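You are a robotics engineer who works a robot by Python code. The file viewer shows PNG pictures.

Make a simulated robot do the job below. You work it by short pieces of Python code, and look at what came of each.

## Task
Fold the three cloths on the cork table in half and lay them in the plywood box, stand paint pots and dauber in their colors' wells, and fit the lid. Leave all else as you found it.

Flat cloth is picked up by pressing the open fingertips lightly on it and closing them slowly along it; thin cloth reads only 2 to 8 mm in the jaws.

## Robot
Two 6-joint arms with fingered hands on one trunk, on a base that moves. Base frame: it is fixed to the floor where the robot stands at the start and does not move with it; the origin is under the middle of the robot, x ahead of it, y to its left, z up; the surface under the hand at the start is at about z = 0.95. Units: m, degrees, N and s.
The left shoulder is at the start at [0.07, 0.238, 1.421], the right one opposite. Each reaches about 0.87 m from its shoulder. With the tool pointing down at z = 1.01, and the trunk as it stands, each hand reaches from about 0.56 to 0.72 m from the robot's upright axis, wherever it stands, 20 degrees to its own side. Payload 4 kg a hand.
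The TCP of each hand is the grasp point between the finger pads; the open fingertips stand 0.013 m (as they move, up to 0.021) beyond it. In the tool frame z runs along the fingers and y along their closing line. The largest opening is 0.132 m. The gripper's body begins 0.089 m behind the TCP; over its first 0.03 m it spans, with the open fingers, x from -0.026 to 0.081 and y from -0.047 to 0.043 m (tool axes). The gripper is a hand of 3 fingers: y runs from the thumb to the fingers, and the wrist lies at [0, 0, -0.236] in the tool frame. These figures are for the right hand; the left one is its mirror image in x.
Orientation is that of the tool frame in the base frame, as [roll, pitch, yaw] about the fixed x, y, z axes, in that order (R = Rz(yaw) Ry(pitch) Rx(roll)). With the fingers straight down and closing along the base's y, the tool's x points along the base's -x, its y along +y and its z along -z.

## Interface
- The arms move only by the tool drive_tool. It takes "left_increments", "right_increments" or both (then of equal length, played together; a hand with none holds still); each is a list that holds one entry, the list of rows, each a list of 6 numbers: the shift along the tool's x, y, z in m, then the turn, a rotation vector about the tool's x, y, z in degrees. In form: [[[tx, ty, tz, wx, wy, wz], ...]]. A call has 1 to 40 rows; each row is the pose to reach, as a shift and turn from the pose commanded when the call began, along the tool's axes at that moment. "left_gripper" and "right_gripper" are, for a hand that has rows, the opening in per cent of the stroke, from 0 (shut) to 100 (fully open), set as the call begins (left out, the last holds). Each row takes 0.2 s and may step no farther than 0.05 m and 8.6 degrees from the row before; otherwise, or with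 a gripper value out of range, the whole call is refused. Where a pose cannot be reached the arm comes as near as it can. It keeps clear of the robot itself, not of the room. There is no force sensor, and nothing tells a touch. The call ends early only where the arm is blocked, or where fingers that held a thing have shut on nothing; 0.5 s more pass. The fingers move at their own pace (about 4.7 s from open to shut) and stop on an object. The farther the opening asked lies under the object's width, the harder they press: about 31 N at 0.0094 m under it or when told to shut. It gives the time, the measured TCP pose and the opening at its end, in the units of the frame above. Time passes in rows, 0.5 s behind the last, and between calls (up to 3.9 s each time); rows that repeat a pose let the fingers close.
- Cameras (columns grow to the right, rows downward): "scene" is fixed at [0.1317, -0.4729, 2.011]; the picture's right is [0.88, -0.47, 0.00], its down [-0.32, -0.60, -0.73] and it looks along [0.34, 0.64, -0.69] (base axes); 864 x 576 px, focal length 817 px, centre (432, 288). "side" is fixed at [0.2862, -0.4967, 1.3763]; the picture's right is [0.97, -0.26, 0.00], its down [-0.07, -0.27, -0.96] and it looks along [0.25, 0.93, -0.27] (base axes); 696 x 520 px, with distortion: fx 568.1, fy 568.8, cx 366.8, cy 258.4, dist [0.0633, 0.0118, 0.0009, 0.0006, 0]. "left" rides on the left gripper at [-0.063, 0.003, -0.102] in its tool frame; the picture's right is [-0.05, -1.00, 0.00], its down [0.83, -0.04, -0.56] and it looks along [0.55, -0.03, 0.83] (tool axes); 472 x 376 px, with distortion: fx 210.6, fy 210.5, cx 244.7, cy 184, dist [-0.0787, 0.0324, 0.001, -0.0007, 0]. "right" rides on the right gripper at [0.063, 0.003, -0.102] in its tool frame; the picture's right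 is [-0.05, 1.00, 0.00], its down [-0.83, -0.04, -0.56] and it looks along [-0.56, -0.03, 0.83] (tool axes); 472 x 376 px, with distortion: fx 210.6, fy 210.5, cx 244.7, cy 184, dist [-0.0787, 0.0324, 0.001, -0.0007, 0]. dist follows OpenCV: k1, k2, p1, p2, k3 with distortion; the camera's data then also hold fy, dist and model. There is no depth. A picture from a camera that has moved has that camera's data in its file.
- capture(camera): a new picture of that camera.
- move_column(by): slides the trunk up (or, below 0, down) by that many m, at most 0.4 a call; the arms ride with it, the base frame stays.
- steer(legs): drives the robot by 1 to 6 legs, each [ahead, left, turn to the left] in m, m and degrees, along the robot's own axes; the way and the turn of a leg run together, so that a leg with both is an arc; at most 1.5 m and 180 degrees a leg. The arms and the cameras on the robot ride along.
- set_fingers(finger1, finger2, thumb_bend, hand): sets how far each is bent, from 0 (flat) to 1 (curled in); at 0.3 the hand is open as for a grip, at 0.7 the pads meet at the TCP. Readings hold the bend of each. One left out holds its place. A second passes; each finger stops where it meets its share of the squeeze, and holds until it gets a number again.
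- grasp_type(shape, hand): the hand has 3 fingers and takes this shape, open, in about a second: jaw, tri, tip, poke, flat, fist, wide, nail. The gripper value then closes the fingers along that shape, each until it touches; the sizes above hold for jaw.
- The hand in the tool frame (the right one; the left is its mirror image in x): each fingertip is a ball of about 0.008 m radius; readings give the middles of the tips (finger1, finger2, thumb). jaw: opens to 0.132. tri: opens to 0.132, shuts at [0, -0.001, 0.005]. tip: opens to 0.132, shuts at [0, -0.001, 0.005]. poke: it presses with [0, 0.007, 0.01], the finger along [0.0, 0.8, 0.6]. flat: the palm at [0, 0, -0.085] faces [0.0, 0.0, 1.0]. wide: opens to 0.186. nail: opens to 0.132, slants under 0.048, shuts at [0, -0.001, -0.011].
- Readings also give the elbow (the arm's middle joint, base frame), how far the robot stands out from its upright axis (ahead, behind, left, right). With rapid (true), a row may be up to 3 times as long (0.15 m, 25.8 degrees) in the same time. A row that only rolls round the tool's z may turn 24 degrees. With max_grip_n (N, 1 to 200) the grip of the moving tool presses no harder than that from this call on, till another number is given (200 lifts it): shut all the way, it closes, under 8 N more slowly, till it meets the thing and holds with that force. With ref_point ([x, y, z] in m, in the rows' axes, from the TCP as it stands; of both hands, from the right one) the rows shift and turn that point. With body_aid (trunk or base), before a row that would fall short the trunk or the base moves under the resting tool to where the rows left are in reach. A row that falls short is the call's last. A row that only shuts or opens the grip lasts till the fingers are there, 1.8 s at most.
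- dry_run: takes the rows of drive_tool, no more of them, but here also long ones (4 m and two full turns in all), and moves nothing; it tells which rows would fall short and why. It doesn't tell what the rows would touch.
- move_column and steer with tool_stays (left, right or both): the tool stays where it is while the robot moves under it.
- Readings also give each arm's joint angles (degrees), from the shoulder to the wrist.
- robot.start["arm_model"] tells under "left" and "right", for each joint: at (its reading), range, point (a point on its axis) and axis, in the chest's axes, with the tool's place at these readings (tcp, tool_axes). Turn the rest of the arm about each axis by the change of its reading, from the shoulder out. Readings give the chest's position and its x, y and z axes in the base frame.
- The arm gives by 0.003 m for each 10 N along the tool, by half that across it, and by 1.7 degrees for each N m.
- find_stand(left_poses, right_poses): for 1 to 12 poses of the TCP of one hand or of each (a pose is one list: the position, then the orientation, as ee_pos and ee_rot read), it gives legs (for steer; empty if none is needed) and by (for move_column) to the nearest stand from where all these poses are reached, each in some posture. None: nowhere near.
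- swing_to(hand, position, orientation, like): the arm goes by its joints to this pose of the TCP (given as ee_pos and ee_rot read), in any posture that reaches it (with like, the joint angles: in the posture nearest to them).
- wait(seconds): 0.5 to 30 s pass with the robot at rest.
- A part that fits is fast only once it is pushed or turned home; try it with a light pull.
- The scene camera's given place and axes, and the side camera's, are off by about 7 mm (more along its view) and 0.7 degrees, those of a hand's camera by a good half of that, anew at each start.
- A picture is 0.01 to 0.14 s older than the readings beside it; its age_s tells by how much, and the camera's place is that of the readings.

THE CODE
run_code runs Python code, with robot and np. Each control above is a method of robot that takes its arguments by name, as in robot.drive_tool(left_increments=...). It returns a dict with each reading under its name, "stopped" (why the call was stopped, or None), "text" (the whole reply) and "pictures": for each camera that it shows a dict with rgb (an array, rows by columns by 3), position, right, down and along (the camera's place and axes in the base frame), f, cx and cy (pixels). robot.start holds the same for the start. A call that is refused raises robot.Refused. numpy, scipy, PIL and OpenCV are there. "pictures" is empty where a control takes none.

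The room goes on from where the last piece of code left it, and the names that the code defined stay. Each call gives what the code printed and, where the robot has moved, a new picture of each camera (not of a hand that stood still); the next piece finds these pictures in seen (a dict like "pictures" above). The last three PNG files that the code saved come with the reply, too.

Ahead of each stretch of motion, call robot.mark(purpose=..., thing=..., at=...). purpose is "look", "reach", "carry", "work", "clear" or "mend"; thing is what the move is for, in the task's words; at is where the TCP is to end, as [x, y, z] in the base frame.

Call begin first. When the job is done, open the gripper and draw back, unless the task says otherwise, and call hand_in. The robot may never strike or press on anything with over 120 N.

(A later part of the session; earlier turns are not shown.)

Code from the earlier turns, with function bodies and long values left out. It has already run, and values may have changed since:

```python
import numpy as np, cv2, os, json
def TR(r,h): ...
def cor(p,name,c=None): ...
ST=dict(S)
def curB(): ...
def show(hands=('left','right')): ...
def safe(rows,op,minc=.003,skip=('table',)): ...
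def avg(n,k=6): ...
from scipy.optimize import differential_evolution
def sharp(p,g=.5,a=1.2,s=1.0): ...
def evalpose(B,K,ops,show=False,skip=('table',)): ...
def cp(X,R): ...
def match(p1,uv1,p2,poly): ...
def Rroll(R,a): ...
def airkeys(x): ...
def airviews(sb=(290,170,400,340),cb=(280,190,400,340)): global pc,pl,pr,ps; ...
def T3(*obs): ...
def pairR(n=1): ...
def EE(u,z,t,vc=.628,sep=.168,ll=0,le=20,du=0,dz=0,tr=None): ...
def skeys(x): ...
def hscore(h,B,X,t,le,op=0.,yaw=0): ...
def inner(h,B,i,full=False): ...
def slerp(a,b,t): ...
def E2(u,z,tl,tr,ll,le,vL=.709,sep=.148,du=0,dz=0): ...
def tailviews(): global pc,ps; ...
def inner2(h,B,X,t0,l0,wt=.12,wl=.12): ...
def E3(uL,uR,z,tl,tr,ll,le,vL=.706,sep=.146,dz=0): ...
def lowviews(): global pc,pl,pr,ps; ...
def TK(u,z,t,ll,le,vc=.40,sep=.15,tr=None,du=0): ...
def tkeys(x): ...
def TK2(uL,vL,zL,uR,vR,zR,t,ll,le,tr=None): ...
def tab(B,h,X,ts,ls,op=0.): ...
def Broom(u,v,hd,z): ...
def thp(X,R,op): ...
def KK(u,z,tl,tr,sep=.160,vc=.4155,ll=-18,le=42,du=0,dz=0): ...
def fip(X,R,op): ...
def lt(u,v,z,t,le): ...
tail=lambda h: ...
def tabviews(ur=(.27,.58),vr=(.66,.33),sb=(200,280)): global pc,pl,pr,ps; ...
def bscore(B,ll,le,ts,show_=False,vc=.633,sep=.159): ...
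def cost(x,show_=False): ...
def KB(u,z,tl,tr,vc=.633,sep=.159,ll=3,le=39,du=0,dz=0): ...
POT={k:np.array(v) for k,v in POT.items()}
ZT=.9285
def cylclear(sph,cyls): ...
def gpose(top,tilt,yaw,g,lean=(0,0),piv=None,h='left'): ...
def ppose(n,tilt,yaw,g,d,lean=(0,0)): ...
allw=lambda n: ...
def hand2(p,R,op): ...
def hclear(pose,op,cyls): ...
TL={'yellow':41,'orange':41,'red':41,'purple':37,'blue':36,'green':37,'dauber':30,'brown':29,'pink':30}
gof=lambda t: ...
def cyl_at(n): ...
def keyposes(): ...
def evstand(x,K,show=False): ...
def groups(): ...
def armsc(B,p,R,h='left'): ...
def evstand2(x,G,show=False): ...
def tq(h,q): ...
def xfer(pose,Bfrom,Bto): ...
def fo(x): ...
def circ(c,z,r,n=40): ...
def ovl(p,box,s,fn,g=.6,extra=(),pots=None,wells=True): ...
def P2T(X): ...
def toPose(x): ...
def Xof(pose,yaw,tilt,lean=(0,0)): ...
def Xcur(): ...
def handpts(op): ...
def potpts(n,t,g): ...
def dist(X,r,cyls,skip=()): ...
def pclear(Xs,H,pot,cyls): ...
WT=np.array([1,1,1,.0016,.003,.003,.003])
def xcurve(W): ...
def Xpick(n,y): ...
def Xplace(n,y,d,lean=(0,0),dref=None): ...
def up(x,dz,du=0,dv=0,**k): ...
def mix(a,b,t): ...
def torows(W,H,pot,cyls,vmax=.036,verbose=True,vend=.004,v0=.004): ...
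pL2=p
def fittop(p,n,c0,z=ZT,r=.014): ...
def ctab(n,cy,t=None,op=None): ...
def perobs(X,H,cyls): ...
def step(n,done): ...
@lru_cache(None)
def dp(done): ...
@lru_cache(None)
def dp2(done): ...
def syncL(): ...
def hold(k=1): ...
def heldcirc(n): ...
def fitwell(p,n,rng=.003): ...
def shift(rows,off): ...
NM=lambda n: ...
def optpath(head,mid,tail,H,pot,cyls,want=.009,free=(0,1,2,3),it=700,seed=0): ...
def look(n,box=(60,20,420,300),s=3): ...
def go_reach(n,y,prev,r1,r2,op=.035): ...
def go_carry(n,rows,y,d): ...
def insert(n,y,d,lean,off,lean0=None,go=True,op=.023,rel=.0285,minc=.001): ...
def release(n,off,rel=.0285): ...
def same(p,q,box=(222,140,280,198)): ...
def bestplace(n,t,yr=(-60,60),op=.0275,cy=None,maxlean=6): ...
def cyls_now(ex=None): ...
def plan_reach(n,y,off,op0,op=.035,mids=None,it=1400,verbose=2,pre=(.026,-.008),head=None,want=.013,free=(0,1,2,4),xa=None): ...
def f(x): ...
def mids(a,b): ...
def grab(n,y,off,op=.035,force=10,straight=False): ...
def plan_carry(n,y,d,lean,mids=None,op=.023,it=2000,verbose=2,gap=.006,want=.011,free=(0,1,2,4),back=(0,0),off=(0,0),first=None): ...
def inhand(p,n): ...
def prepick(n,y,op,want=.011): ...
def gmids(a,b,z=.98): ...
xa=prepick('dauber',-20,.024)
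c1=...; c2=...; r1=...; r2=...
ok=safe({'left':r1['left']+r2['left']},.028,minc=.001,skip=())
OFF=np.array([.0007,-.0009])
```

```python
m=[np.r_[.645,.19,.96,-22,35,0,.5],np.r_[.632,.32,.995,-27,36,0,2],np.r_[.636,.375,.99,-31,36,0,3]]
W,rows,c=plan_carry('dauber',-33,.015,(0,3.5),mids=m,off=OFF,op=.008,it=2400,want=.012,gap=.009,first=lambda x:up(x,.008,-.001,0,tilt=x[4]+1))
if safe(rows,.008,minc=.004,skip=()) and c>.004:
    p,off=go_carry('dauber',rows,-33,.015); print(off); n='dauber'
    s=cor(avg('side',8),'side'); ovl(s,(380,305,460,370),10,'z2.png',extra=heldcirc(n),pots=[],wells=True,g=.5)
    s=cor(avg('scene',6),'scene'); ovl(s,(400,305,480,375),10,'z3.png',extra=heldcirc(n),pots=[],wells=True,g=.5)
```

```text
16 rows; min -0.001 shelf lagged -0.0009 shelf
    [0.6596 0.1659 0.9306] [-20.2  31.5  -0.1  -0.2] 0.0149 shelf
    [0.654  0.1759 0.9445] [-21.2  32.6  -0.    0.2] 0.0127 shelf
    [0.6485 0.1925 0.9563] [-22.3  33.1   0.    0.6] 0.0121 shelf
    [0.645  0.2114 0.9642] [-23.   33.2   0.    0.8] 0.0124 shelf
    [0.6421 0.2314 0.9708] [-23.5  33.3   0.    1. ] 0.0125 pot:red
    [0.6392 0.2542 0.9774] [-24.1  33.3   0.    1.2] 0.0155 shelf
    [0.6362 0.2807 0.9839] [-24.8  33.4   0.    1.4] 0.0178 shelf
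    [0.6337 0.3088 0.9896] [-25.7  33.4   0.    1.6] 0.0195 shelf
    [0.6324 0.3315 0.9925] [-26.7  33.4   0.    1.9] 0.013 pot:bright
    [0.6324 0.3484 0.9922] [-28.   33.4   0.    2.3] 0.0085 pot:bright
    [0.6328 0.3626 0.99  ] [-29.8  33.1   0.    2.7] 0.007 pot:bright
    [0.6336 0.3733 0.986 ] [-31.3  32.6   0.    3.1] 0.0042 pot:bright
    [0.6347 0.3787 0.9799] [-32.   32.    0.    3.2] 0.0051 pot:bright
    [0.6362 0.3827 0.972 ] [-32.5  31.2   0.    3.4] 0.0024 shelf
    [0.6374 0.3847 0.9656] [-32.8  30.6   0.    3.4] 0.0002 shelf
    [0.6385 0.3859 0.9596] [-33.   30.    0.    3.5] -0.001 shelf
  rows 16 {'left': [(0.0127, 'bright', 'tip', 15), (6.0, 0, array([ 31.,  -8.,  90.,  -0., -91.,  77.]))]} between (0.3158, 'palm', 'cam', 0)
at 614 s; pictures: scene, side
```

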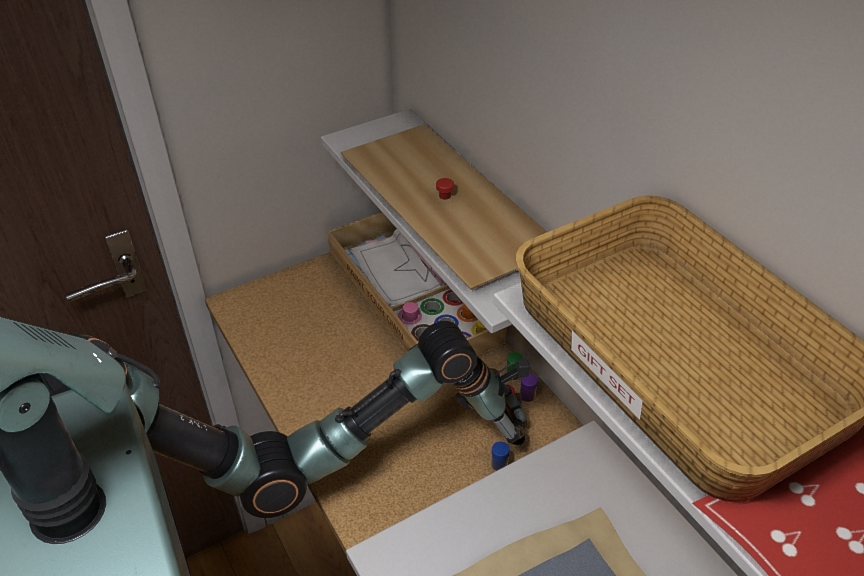

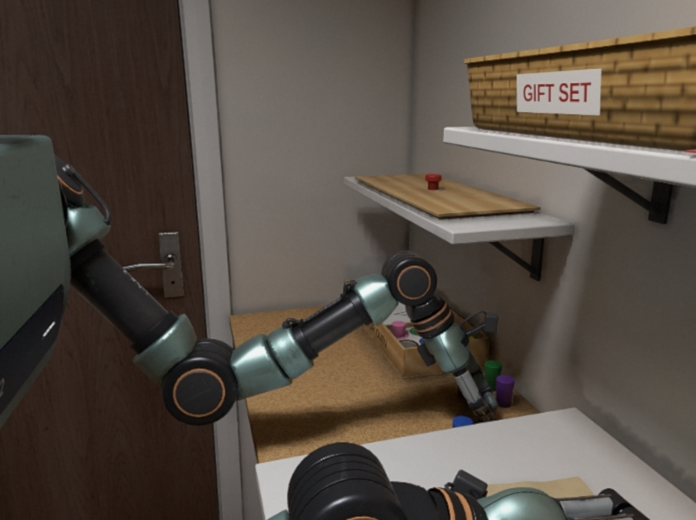

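```python
m=[np.r_[.645,.19,.96,-22,34,0,.5],np.r_[.630,.32,.995,-27,34,-2,2],np.r_[.632,.378,.992,-31,32,-3,3]]
W,rows,c=plan_carry('dauber',-32,.015,(-4,3.5),mids=m,off=OFF,op=.008,it=2400,want=.012,gap=.010,first=lambda x:up(x,.008,-.001,0,tilt=x[4]+1))
if safe(rows,.008,minc=.004,skip=()) and c>.005:
    p,off=go_carry('dauber',rows,-33,.015); print(off); n='dauber'
    s=cor(avg('side',8),'side'); ovl(s,(380,305,460,370),10,'z2.png',extra=heldcirc(n),pots=[],wells=True,g=.5)
    s=cor(avg('scene',6),'scene'); ovl(s,(400,305,480,375),10,'z3.png',extra=heldcirc(n),pots=[],wells=True,g=.5)
```

```text
14 rows; min 0.0088 pot:plate lagged 0.0065 pot:bright
    [0.6596 0.1659 0.9304] [-20.2  31.4  -0.1  -0.2] 0.015 blue
    [0.6555 0.1749 0.9445] [-20.7  32.8  -0.    0. ] 0.0126 shelf
    [0.6509 0.1902 0.9578] [-21.6  33.8  -0.    0.4] 0.0125 shelf
    [0.6477 0.2074 0.9684] [-22.4  33.9  -0.    0.6] 0.012 shelf
    [0.6456 0.2259 0.9766] [-23.1  33.8  -0.2   0.8] 0.0126 shelf
    [0.6438 0.2465 0.9842] [-23.7  33.6  -0.5   1. ] 0.0141 shelf
    [0.642  0.2696 0.9915] [-24.4  33.4  -0.9   1.3] 0.0156 shelf
    [0.6403 0.295  0.9982] [-25.3  33.1  -1.3   1.5] 0.017 shelf
    [0.6386 0.3225 1.0034] [-26.3  32.7  -1.8   1.8] 0.0179 shelf
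    [0.6372 0.3507 1.0028] [-28.   32.   -2.2   2.2] 0.017 shelf
    [0.6364 0.3741 0.9951] [-29.8  31.   -2.6   2.7] 0.0131 pot:bright
    [0.6355 0.385  0.9808] [-31.3  30.2  -3.2   3.1] 0.0122 pot:bright
    [0.6351 0.3858 0.9673] [-31.9  30.   -3.7   3.4] 0.0128 pot:bright
    [0.6349 0.3859 0.9603] [-32.   30.   -4.    3.5] 0.0088 pot:plate
  rows 14 {'left': [(0.0129, 'bright', 'tip', 13), (6.0, 0, array([ 31.,  -8.,  90.,  -0., -91.,  77.]))]} between (0.3159, 'palm', 'cam', 0)
   left meas-cmd mm [-0.2 -1.   0.6] deg [0.1 0.4 0.1] tips [[0.6517, 0.3875, 0.9631], [0.6337, 0.3967, 0.9495], [0.6303, 0.3726, 0.9573]]
   right meas-cmd mm [0.1 2.2 0.5] deg [-0.  -0.   0.1] tips [[0.5711, -0.233, 1.0466], [0.5686, -0.2577, 1.0496], [0.5551, -0.2485, 1.0144]]
opening 0.0073
   pink 1.5 2.0 (0.0225, 0.27)
   green 0.5 0.5 (0.023, 1.28)
   red 0.5 0.0 (0.023, 1.51)
   brown -1.0 1.5 (0.022, 0.38)
   blue 0.5 1.0 (0.023, 1.03)
   orange 0.5 1.0 (0.023, 0.92)
   purple 0.5 2.0 (0.0235, 1.01)
   yellow 1.0 1.5 (0.0235, 0.57)
[0.0005 0.0009]
at 618 s; pictures: scene, left, side, z1.png, z2.png, z3.png
```

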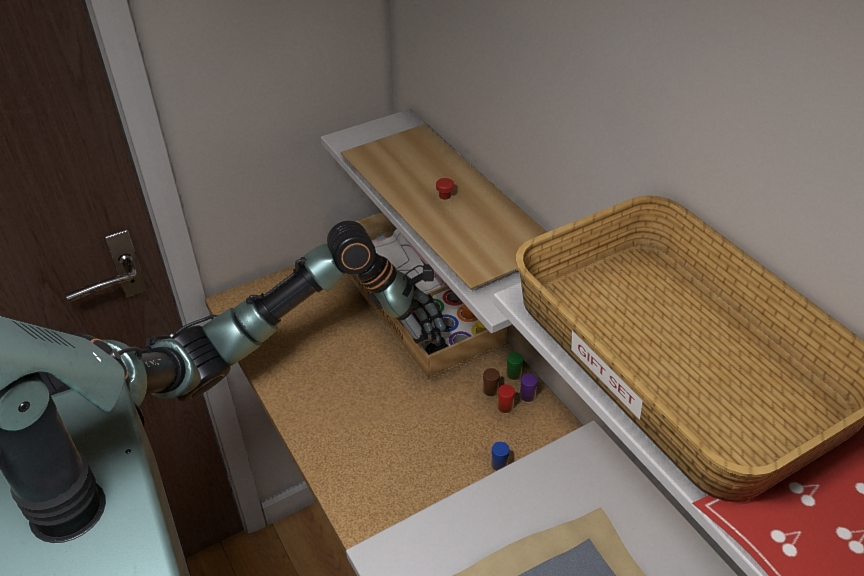

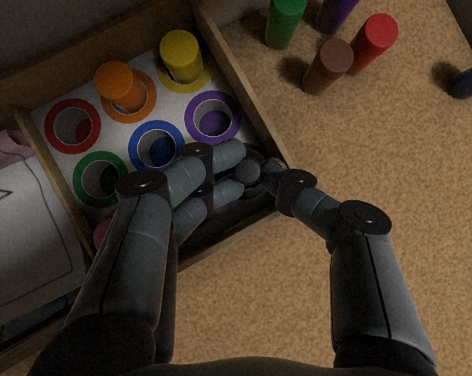

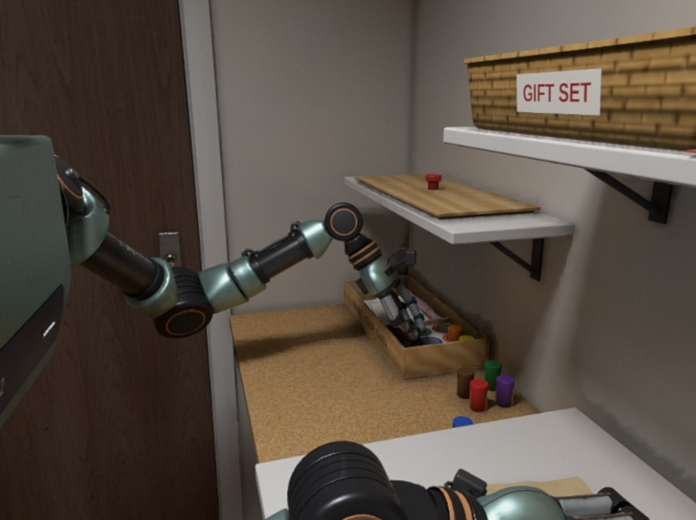

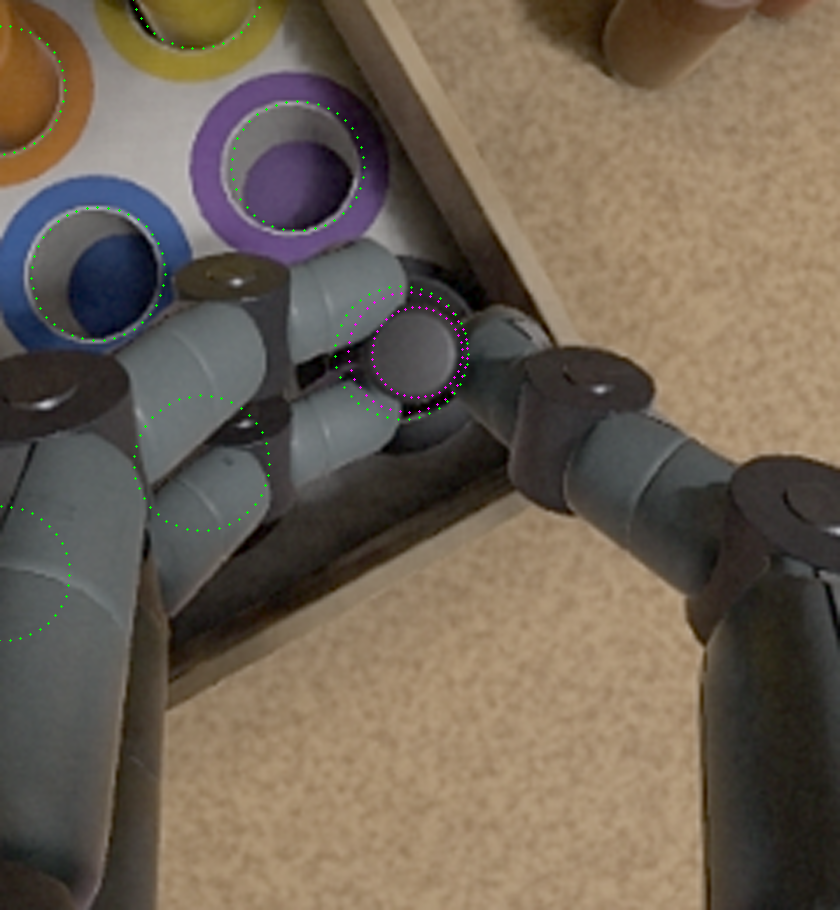

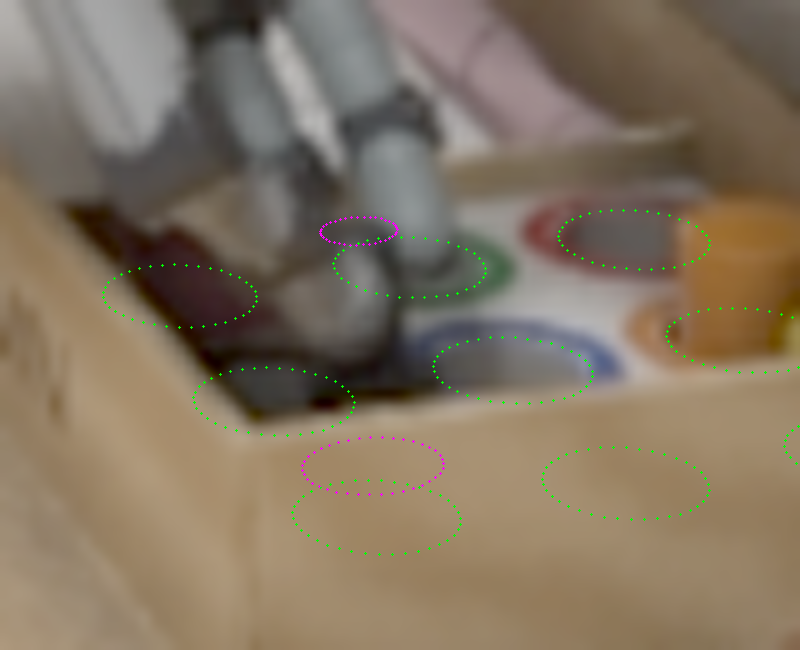

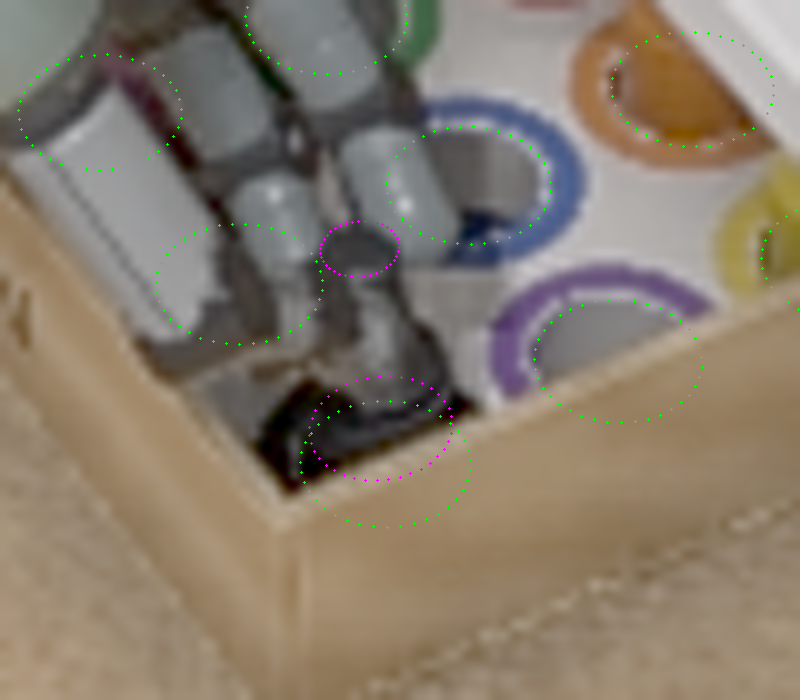

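```python
pd_=cor(avg('left',24),'left')
def heldring(n,d,r):
    t=TL[n]; p_,R_=TR(ST,'left'); R0=P2T(np.r_[0,0,0,0,t,0,0])[1][0]; a=np.linspace(0,2*np.pi,40)
    X=np.c_[r*np.cos(a),r*np.sin(a),np.full(40,gof(t)-d)]@R0+np.array([0,.0006,.0045]); return p_+X@R_.T
ovl(pd_,(210,135,290,210),11,'z1.png',extra=[heldring('dauber',0,.007),heldring('dauber',.031,.013)],pots=[],g=.38)
ovl(pd_,(210,135,290,210),11,'z2.png',extra=[],pots=[],g=.38,wells=False)
ovl(pL2,(335,60,425,140),10,'z3.png',extra=[circ(POT['dauber']+[0,.0005],z,r) for z,r in((.8815,.012),(.8975,.013),(.902,.007))],g=.4,wells=False,pots=['dauber'])
```

```text
at 618 s; pictures: z1.png, z2.png, z3.png
```

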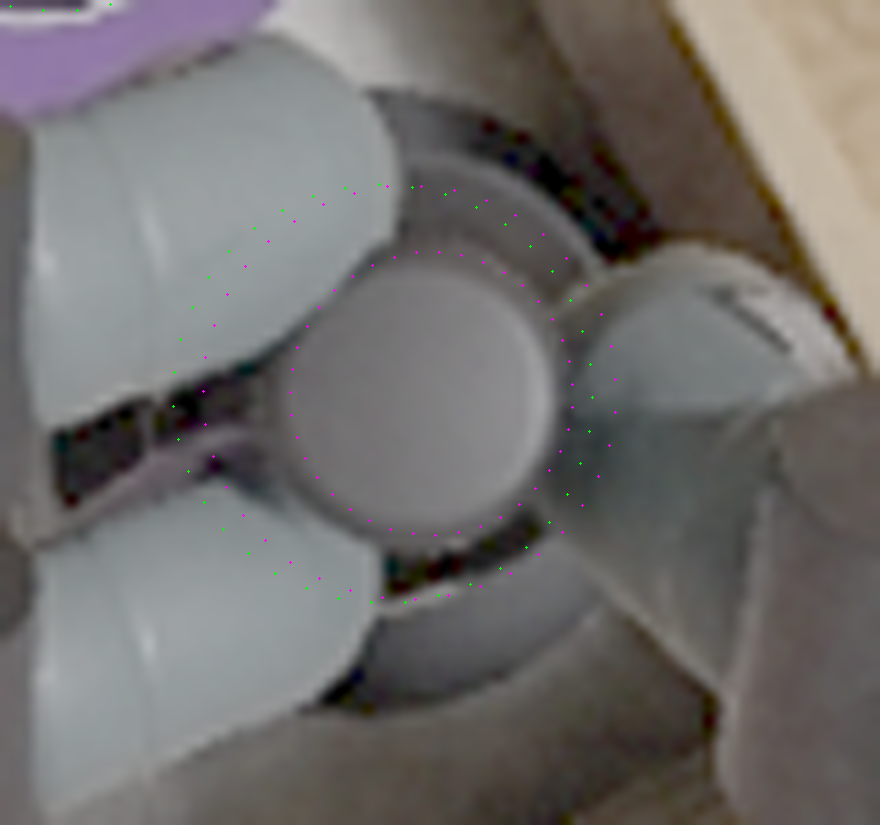

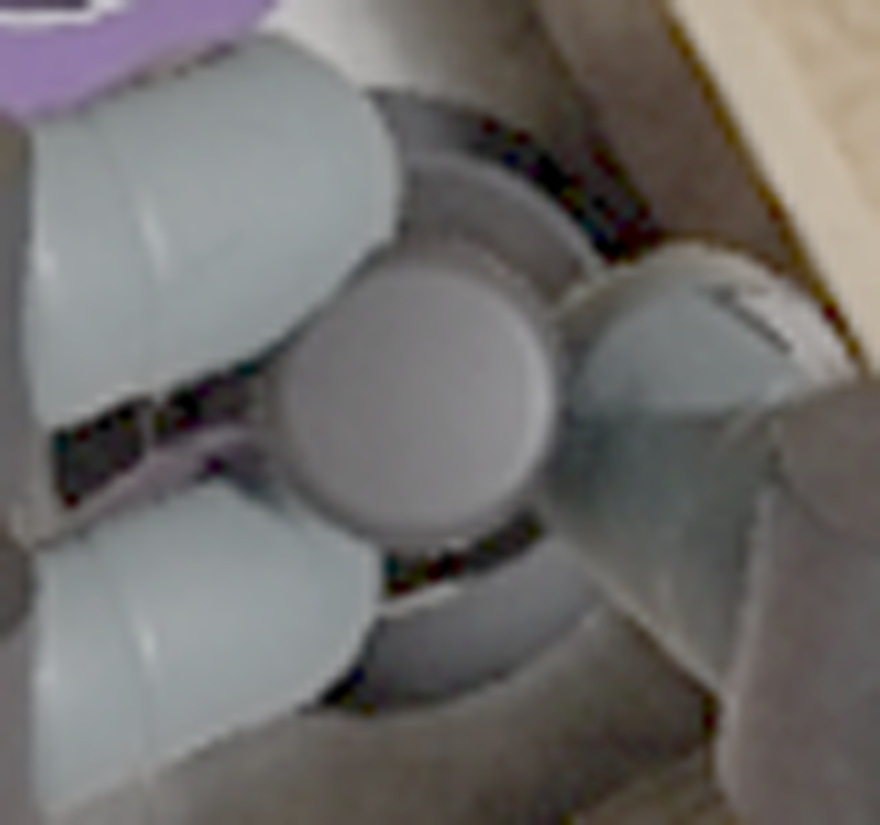

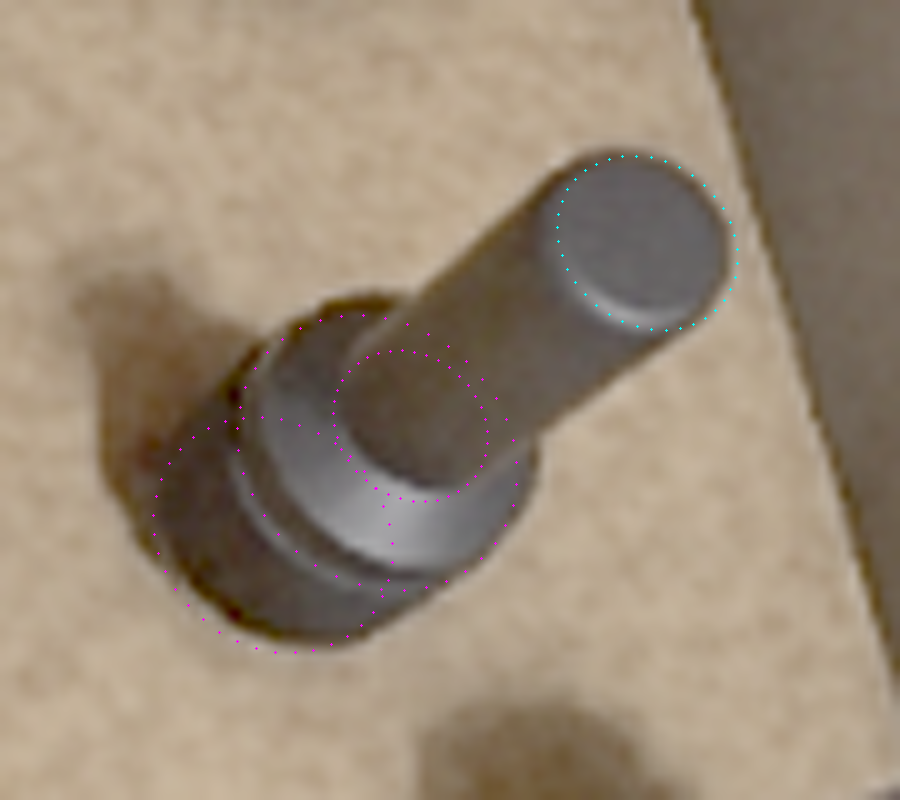

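```python
TL['dauber']=25; n='dauber'
ovl(pd_,(210,135,290,210),11,'z1.png',extra=[heldring('dauber',0,.007),heldring('dauber',.029,.013),heldring('dauber',.046,.012)],pots=[],g=.38,wells=False)
def bestplace(n,t,yr=(-60,60),op=.0275,cy=None,maxlean=6,cmin=.002,y0=-5):
    cy=cyls_now(n) if cy is None else cy; H=handpts(op); g=gof(t)
    def f(x):
        X=np.array([Xof(ppose(n,t,x[0],g,d,(x[1],x[2])),x[0],t,(x[1],x[2])) for d in (x[3],x[3]/2,-.003)])
        c=pclear(X,H,None,cy)[0].min(); l=np.hypot(x[1],x[2])
        return -(x[3]-20*max(0,cmin-c)-.0003*l-.01*max(0,l-maxlean)-2e-5*abs(x[0]-y0)+.2*min(c,.005))
    r=differential_evolution(f,[yr,(-9,9),(-9,9),(.002,.021)],seed=1,maxiter=50,popsize=10,tol=1e-4,polish=False); return r.x.round(4)
for ml in (5,7,9):
    x=bestplace('dauber',25,op=.015,maxlean=ml,y0=-32); print(ml,x,pclear(np.array([Xplace(n,x[0],d,(x[1],x[2]),x[3]) for d in(-.003,.005,x[3])]),handpts(.015),None,cyls_now(n)))
```

```text
5 [-31.1169  -3.8235   3.2035   0.0115] (array([0.0025, 0.004 , 0.002 ]), ['shelf', 'bright', 'bright'])
7 [-29.4304  -3.1646   6.2073   0.0168] (array([0.0027, 0.0063, 0.002 ]), ['shelf', 'bright', 'bright'])
9 [-28.046   -2.5828   8.1002   0.0187] (array([0.0025, 0.0069, 0.0021]), ['shelf', 'shelf', 'plate'])
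at 618 s; pictures: z1.png
```

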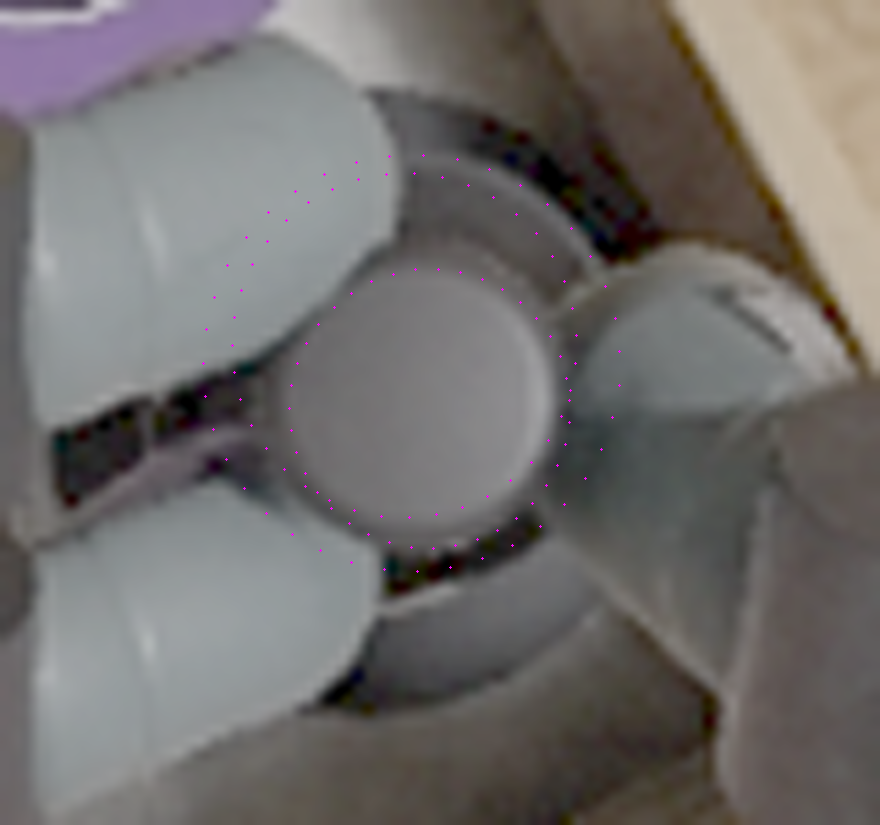

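```python
off=np.array([.0005,.0012]); i0=inhand(pd_,'dauber')
ok,pa=insert('dauber',-29.5,.016,(-3.5,6.2),off,lean0=(-6.5,6),op=.008,rel=.016); i1=inhand(pa,'dauber'); print(ok,i0,i1)
ovl(pa,(210,135,290,210),9,'z1.png',extra=[heldring('dauber',0,.007),heldring('dauber',.029,.013)],pots=[],g=.38)
if ok and np.abs(i0-i1).max()<2: release('dauber',off,rel=.016)
```

```text
4 rows; min 0.0031 bfront lagged 0.0033 bfront
    [0.6338 0.386  0.9591] [-30.3  28.5  -4.3   4.1] 0.0126 bright
    [0.6343 0.387  0.9511] [-29.5  25.   -6.    6.1] 0.0099 bright
    [0.6361 0.3863 0.9417] [-29.5  25.   -4.3   6.1] 0.007 bright
    [0.6367 0.3861 0.9354] [-29.5  25.   -3.5   6.2] 0.0031 bfront
open (array([0.0023]), ['bfront'])
  rows 4 {'left': [(0.0035, 'bfront', 'finger', 3), (26.6, 3, array([ 28.,  32.,  87.,  48., -88.,  67.]))]} between (0.336, 'sh', 'sh', 0)
dev [ 0.2  0.3 -0.4] opening 0.0073
True [-1.5  0. ] [-0.5 -2. ]
at 619 s; pictures: scene, left, side, z1.png
```

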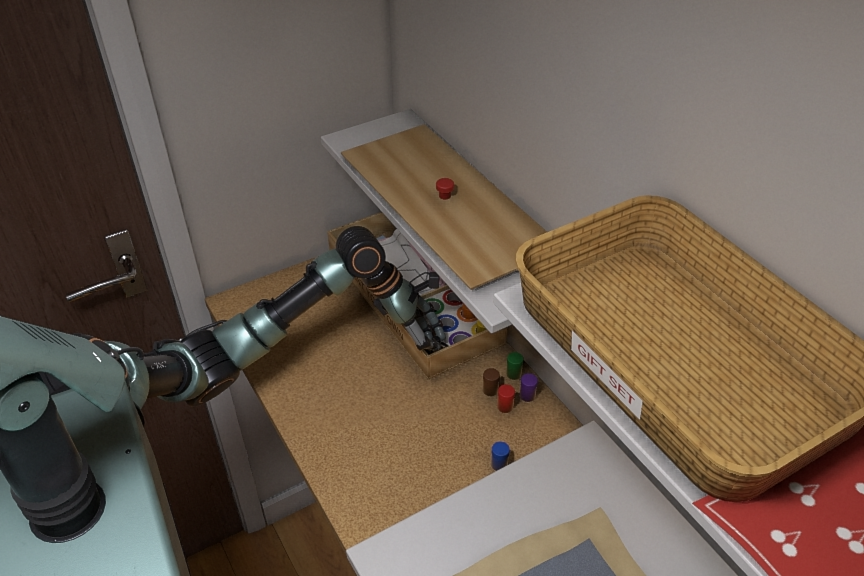

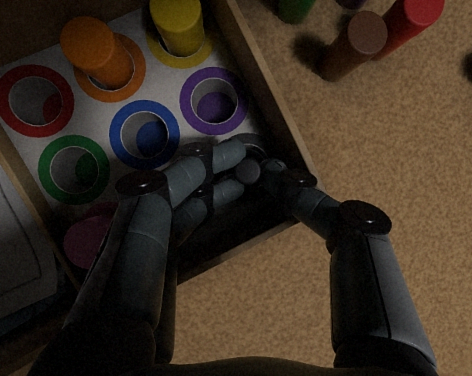

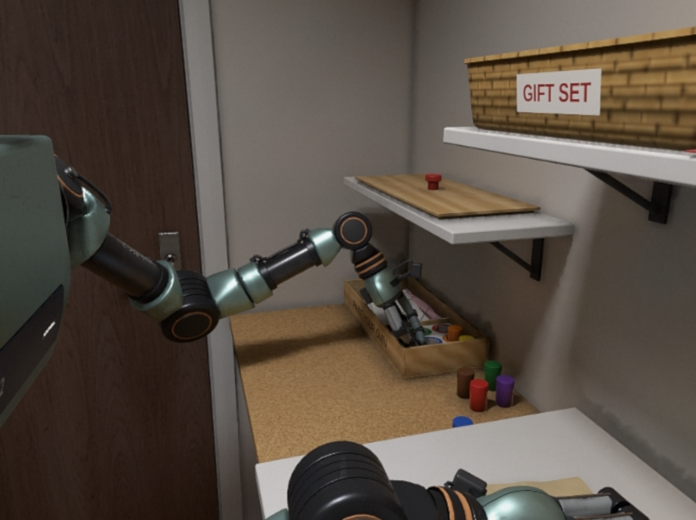

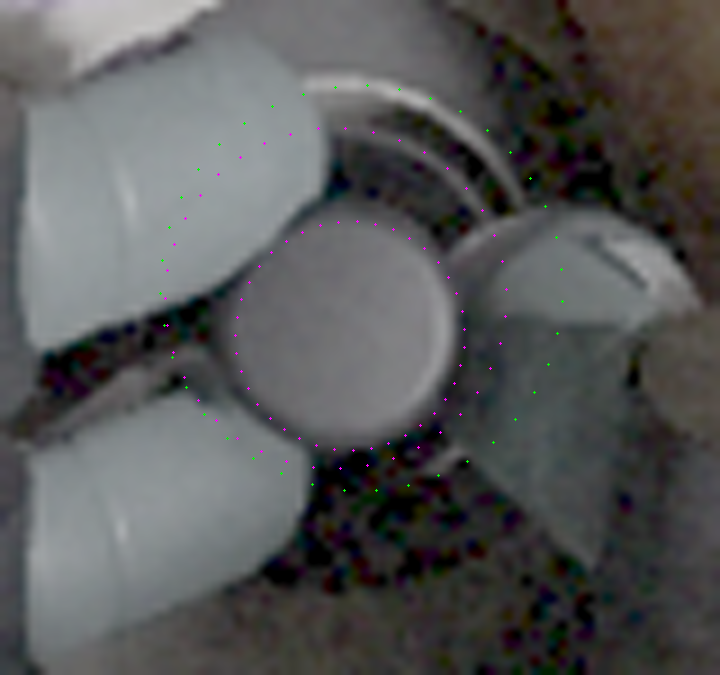

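```python
release('dauber',off,rel=.016); OFF=off
def picktab(n,ts=(30,),Y=np.arange(-80,75,5),op=.034):
    for t in ts:
        H=handpts(op); cy=cyls_now(n); X=np.array([Xof(gpose([*POT[n],ZT],t,y,gof(t)),y,t) for y in Y]); c,nm=pclear(X,H,None,cy)
        print(n,t,' '.join(f'{y}:{a*1000:.0f}{b[:2]}' for y,a,b,x in zip(Y,c,nm,X) if a>.002 and armsc(curB(),*toPose(x))[0]>7))
picktab('brown',(30,33)); picktab('red',(41,)); picktab('purple',(41,)); picktab('green',(37,41))
for t in (30,33): print(t,bestplace('brown',t,maxlean=4,y0=-20))
```

```text
opening 0.0148
brown 30 -80:7gr -75:7gr -70:7gr -65:7gr -60:8gr -55:9gr -50:10sh -45:9br -40:8re -35:6re -30:4re 50:2re 55:5re 60:6pu 65:5pu 70:6pu
brown 33 -80:7gr -75:7gr -70:7gr -65:7gr -60:8gr -55:8br -50:7br -45:6br -40:6br -35:6re -30:4re 55:3re 60:5pu 65:5pu
red 41 
purple 41 -10:3gr
green 37 40:3br
green 41 
30 [-4.2731  0.9891 -2.7494  0.021 ]
33 [-4.9727  1.4063 -3.7191  0.0203]
at 620 s; pictures: scene, left, side, z2.png
```

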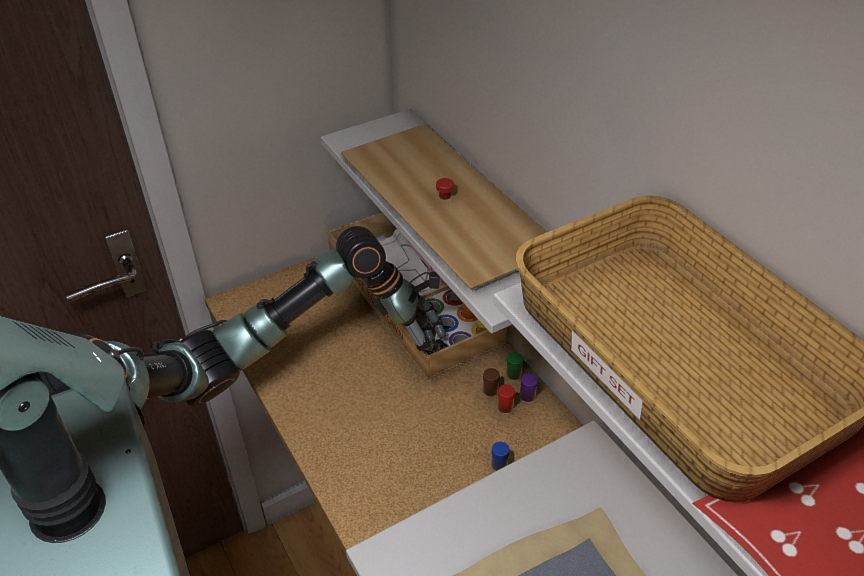

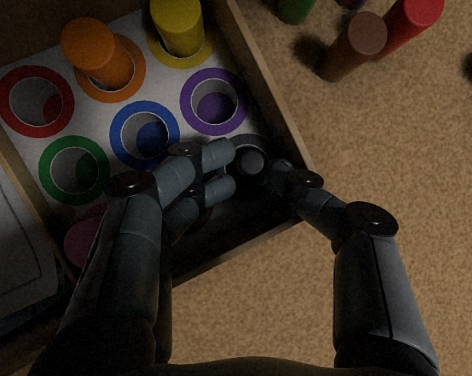

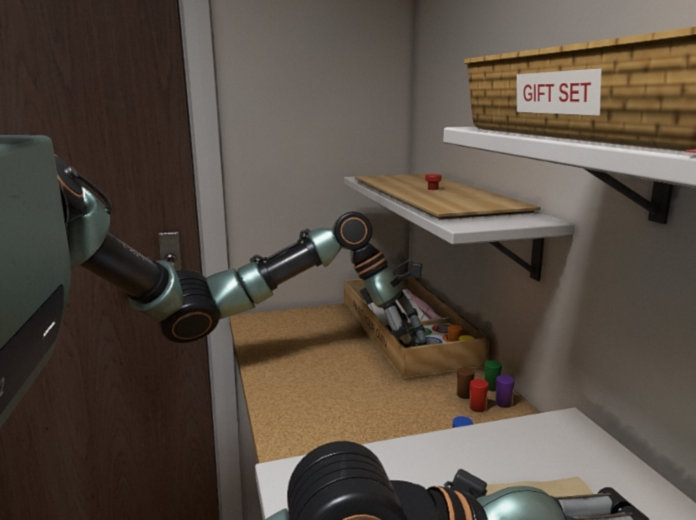

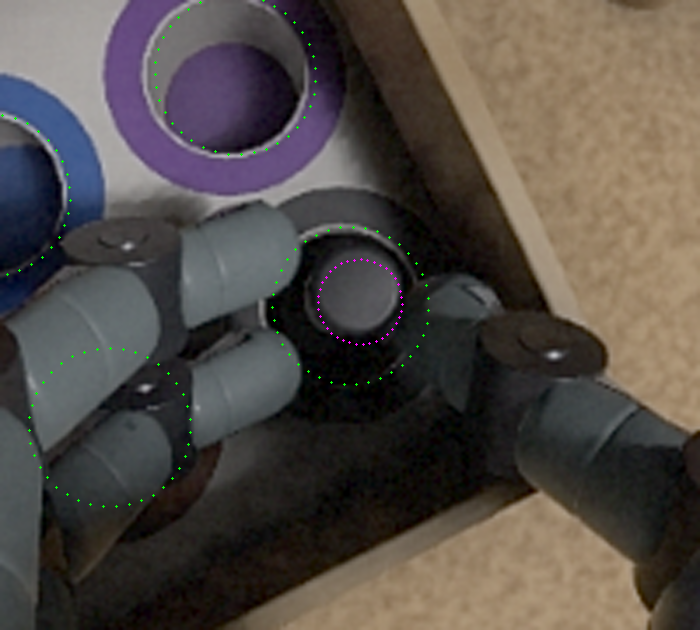

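```python
TL['brown']=31
xa=prepick('brown',-42,.034)
r1,c1,r2,c2=plan_reach('brown',-42,OFF,.015,op=.034,head=lambda x:up(x,.034,-.004,.003,tilt=x[4]+2),xa=xa,mids=lambda a,b:gmids(a,b,.976),verbose=2,want=.011)
ok=safe({'left':r1['left']},.015,minc=.001,skip=()) and safe({'left':r1['left'][-1:]+r2['left']},.034,minc=.004,skip=()) if False else safe({'left':r1['left']+r2['left']},.02,minc=.001,skip=())
if ok and c1>-.002 and c2>.007: p=go_reach('brown',-42,'dauber',r1,r2,op=.034); show()
```

```text
prepick [-0.0067  0.0084  0.024   9.4788] [0.0044 0.0042 0.0042 0.0042 0.0043 0.0052 0.0067 0.0087 0.011 ]
4 rows; min -0.001 dauberW lagged -0.001 dauberW
    [0.6355 0.3865 0.941 ] [-29.7  31.6   1.9   3.3] 0.0001 dauberW
    [0.6345 0.3868 0.9475] [-29.7  32.    1.9   3.3] 0.0035 dauberW
    [0.6335 0.3879 0.9589] [-29.7  32.7   1.9   3.3] 0.0097 shelf
    [0.6332 0.3893 0.9692] [-29.7  33.3   1.9   3.3] 0.0091 shelf
8 rows; min 0.0091 shelf lagged 0.0087 bright
    [0.6351 0.3785 0.9715] [-30.2  34.6   1.8   3.2] 0.0109 shelf
    [0.6388 0.3605 0.974 ] [-31.2  36.6   1.7   2.9] 0.0131 shelf
    [0.6442 0.3403 0.975 ] [-32.7  38.7   1.4   2.5] 0.0129 bright
    [0.6504 0.323  0.974 ] [-34.6  40.2   1.2   2. ] 0.0111 bright
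    [0.6574 0.309  0.9658] [-36.8  41.3   0.8   1.4] 0.0113 shelf
    [0.6651 0.2967 0.9564] [-39.2  41.6   0.4   0.8] 0.0115 bright
    [0.6712 0.2884 0.9499] [-41.   41.1   0.2   0.3] 0.0112 shelf
    [0.6748 0.2845 0.9462] [-42.   40.5   0.    0. ] 0.011 shelf
  rows 12 {'left': [(0.0033, 'bright', 'tip', 0), (25.8, 3, array([ 29.,  36.,  90.,  52., -89.,  70.]))]} between (0.336, 'sh', 'sh', 0)
   left meas-cmd mm [-0.2  0.3 -0.7] deg [ 0.  -0.1 -0. ] tips [[0.7005, 0.2947, 0.9502], [0.6872, 0.3064, 0.9326], [0.6597, 0.2634, 0.9428]]
   right meas-cmd mm [-0.   1.8  0.4] deg [-0.  -0.   0.1] tips [[0.571, -0.2334, 1.0465], [0.5685, -0.2581, 1.0495], [0.555, -0.2489, 1.0143]]
   green [0.5 1. ] 0.92
   brown [1.  0.5] 1.09
   red [1. 1.] 0.98
   purple [0.5 1. ] 0.88
t 624.1 stopped None base [-0.0184, 0.0629, -2.5] chest [-0.018   0.0646 -2.2006  1.2495]
  left room [0.6746 0.2848 0.9455] z-axis [ 0.483 -0.434 -0.76 ] y-axis [0.67  0.743 0.001] open 0.033 q [ 31.9  19.9  84.7  43.4 -83.9  55.1] tips [[-0.0126, 0.0247, 0.0046], [0.0123, 0.0245, 0.0065], [-0.0007, -0.0259, 0.0041]]
  right room [ 0.5587 -0.2467  1.0333] z-axis [ 0.923 -0.113 -0.368] y-axis [0.376 0.063 0.924] open 0.0211 q [  4.1   6.8 127.7   0.7 -63.3   0.4] tips [[0.0129, 0.0177, 0.005], [-0.0121, 0.0179, 0.0044], [-0.0005, -0.0191, 0.0039]]
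at 624 s; pictures: scene, left, side, z1.png
```

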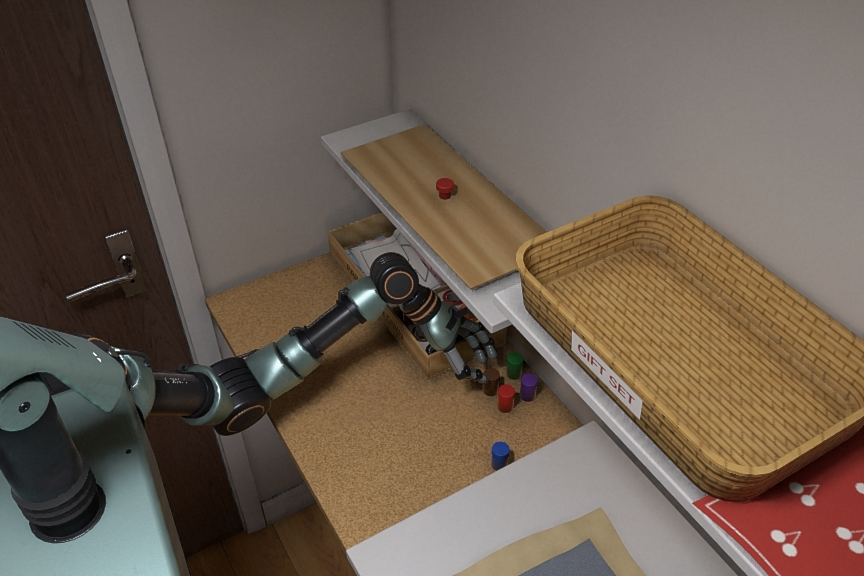

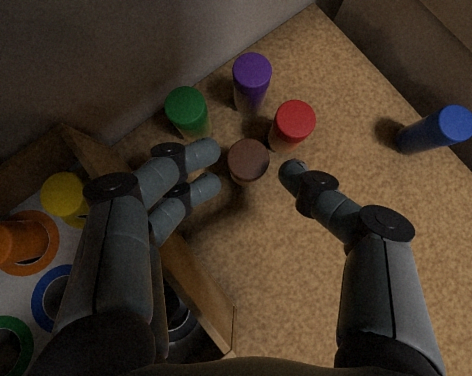

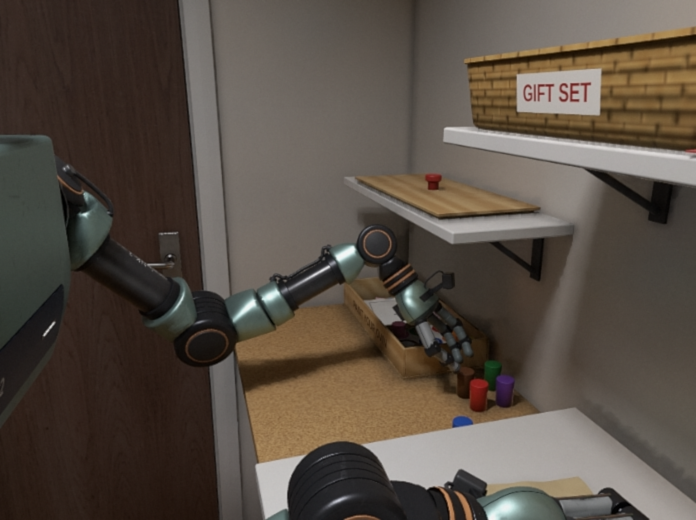

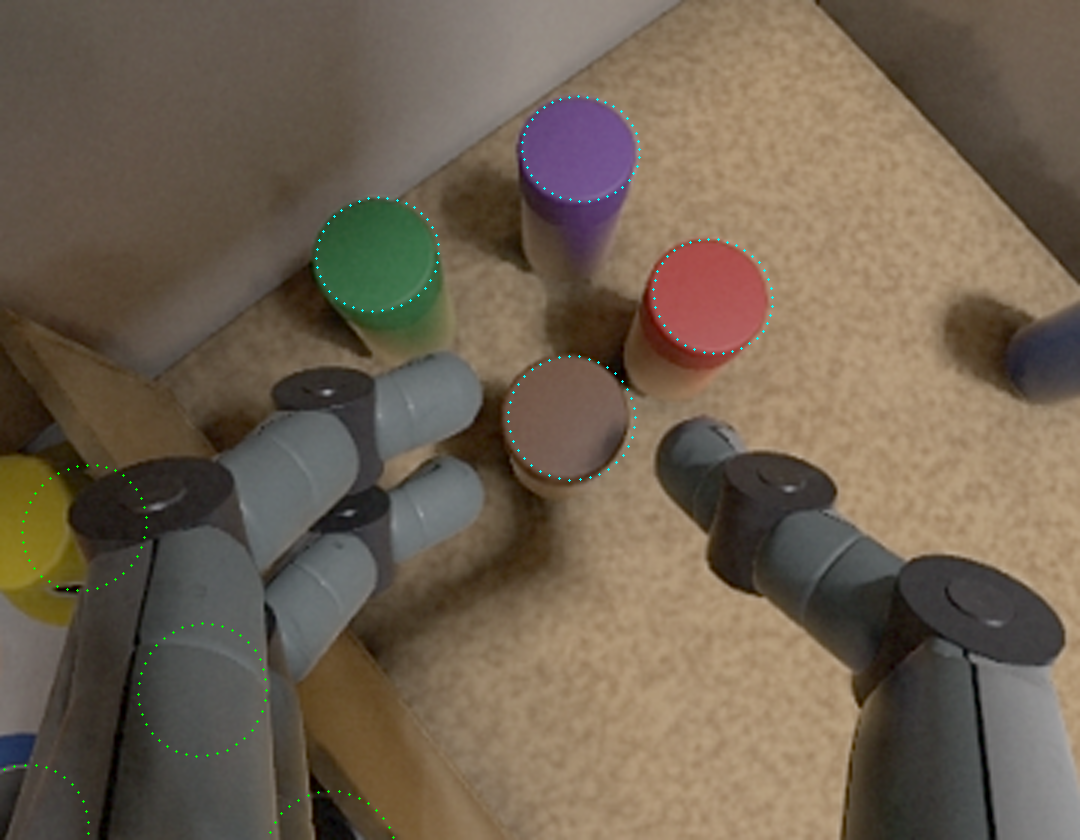

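```python
OFF=np.array([.0008,.0005]); n='brown'
if grab('brown',-42,OFF,op=.033,straight=True) and .0205<ST['left_opening']<.0245:
    m=[np.r_[.665,.285,.955,-35,40,0,0],np.r_[.650,.335,.997,-22,36,0,0],np.r_[.643,.40,.992,-10,33,0,-1]]
    W,rows,c=plan_carry('brown',-5,.02,(0,-1.5),mids=m,off=OFF,it=2400,want=.012,gap=.007,first=lambda x:up(x,.007,-.001,0,tilt=x[4]+3,yaw=x[3]+1))
    if safe(rows,.023,minc=.004,skip=()) and c>.004:
        p,off=go_carry('brown',rows,-5,.02); print(off)
        s=cor(avg('side',8),'side'); ovl(s,(375,300,455,365),10,'z2.png',extra=heldcirc(n),pots=[],wells=True,g=.5)
        s=cor(avg('scene',6),'scene'); ovl(s,(385,290,465,360),10,'z3.png',extra=heldcirc(n),pots=[],wells=True,g=.5)
```

```text
6 rows; min 0.0034 brown lagged 0.0034 brown
    [0.675  0.283  0.9419] [-42.  39.  -0.  -0.] 0.008 brown
    [0.6768 0.2811 0.9365] [-42.   36.8  -0.   -0. ] 0.005 brown
    [0.6782 0.2797 0.9323] [-42.   35.1  -0.   -0. ] 0.0041 brown
    [0.6794 0.2783 0.9284] [-42.   33.5  -0.   -0. ] 0.0035 brown
    [0.6806 0.277  0.9248] [-42.   32.1  -0.   -0. ] 0.0037 brown
    [0.6815 0.2761 0.9222] [-42.  31.  -0.  -0.] 0.004 brown
  rows 6 {'left': [(0.0077, 'bright', 'finger', 5), (25.0, 5, array([ 38.,  14.,  77.,  32., -90.,  53.]))]} between (0.336, 'sh', 'sh', 0)
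   left meas-cmd mm [-0.1 -0.  -0.4] deg [ 0.2 -0.  -0.2] tips [[0.7044, 0.282, 0.9238], [0.6885, 0.2944, 0.911], [0.6711, 0.2608, 0.9185]]
   right meas-cmd mm [0.1 1.8 0.4] deg [-0.  -0.   0.1] tips [[0.5711, -0.2334, 1.0465], [0.5686, -0.2581, 1.0495], [0.5551, -0.2489, 1.0143]]
opening 0.0211
14 rows; min 0.0067 pot:plate lagged 0.0071 pot:plate
    [0.681  0.2761 0.9255] [-41.8  32.5  -0.1  -0.1] 0.0103 red
    [0.6787 0.2772 0.932 ] [-40.2  35.5  -0.1  -0.1] 0.0115 shelf
    [0.673  0.2832 0.9384] [-37.3  38.6  -0.   -0. ] 0.0126 bright
    [0.6659 0.2934 0.9496] [-33.5  39.5   0.    0. ] 0.0122 bright
    [0.6601 0.3056 0.9649] [-30.5  39.3   0.    0. ] 0.0121 shelf
    [0.6552 0.3186 0.9796] [-27.8  38.9   0.    0. ] 0.0136 shelf
    [0.6506 0.3351 0.993 ] [-24.3  38.4   0.    0. ] 0.012 pot:bright
    [0.6483 0.3533 0.9961] [-20.3  37.7   0.   -0. ] 0.0126 pot:bright
    [0.6475 0.37   0.9947] [-16.2  36.7   0.   -0.3] 0.0124 pot:bright
    [0.6468 0.389  0.9918] [-11.8  35.4   0.   -0.8] 0.0146 pot:dauberW
    [0.6448 0.4082 0.9854] [-8.4 33.7  0.  -1.2] 0.0121 pot:dauberW
    [0.6419 0.4219 0.9731] [-6.2 32.4  0.  -1.4] 0.0212 pot:dauberW
    [0.6396 0.4295 0.963 ] [-5.3 31.5  0.  -1.5] 0.0123 pot:plate
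    [0.6383 0.4332 0.9575] [-5.  31.   0.  -1.5] 0.0067 pot:plate
  rows 14 {'left': [(0.0103, 'bright', 'finger', 0), (23.9, 10, array([ 28.,  32.,  98.,  33., -91.,  90.]))]} between (0.336, 'sh', 'sh', 0)
   left meas-cmd mm [-0.3  0.7  0. ] deg [-0.1 -0.1  0.3] tips [[0.6523, 0.4517, 0.9599], [0.6323, 0.452, 0.947], [0.6389, 0.4147, 0.9538]]
   right meas-cmd mm [0.1 2.1 0.5] deg [-0.1  0.   0.1] tips [[0.5711, -0.233, 1.0466], [0.5686, -0.2578, 1.0496], [0.5551, -0.2486, 1.0144]]
opening 0.0213
   pink 3.0 -1.0 (0.022, 0.43)
   green 0.5 0.0 (0.023, 1.42)
   red 0.5 -0.5 (0.023, 1.48)
   blue 1.0 0.5 (0.023, 1.34)
   orange 0.5 0.5 (0.023, 0.93)
   dauber 1.0 1.0 (0.023, 0.92)
   purple 1.0 1.0 (0.0235, 1.15)
   yellow 1.0 1.0 (0.0235, 0.59)
[0.0008 0.0003]
at 630 s; pictures: scene, left, side, z1.png, z2.png, z3.png
```

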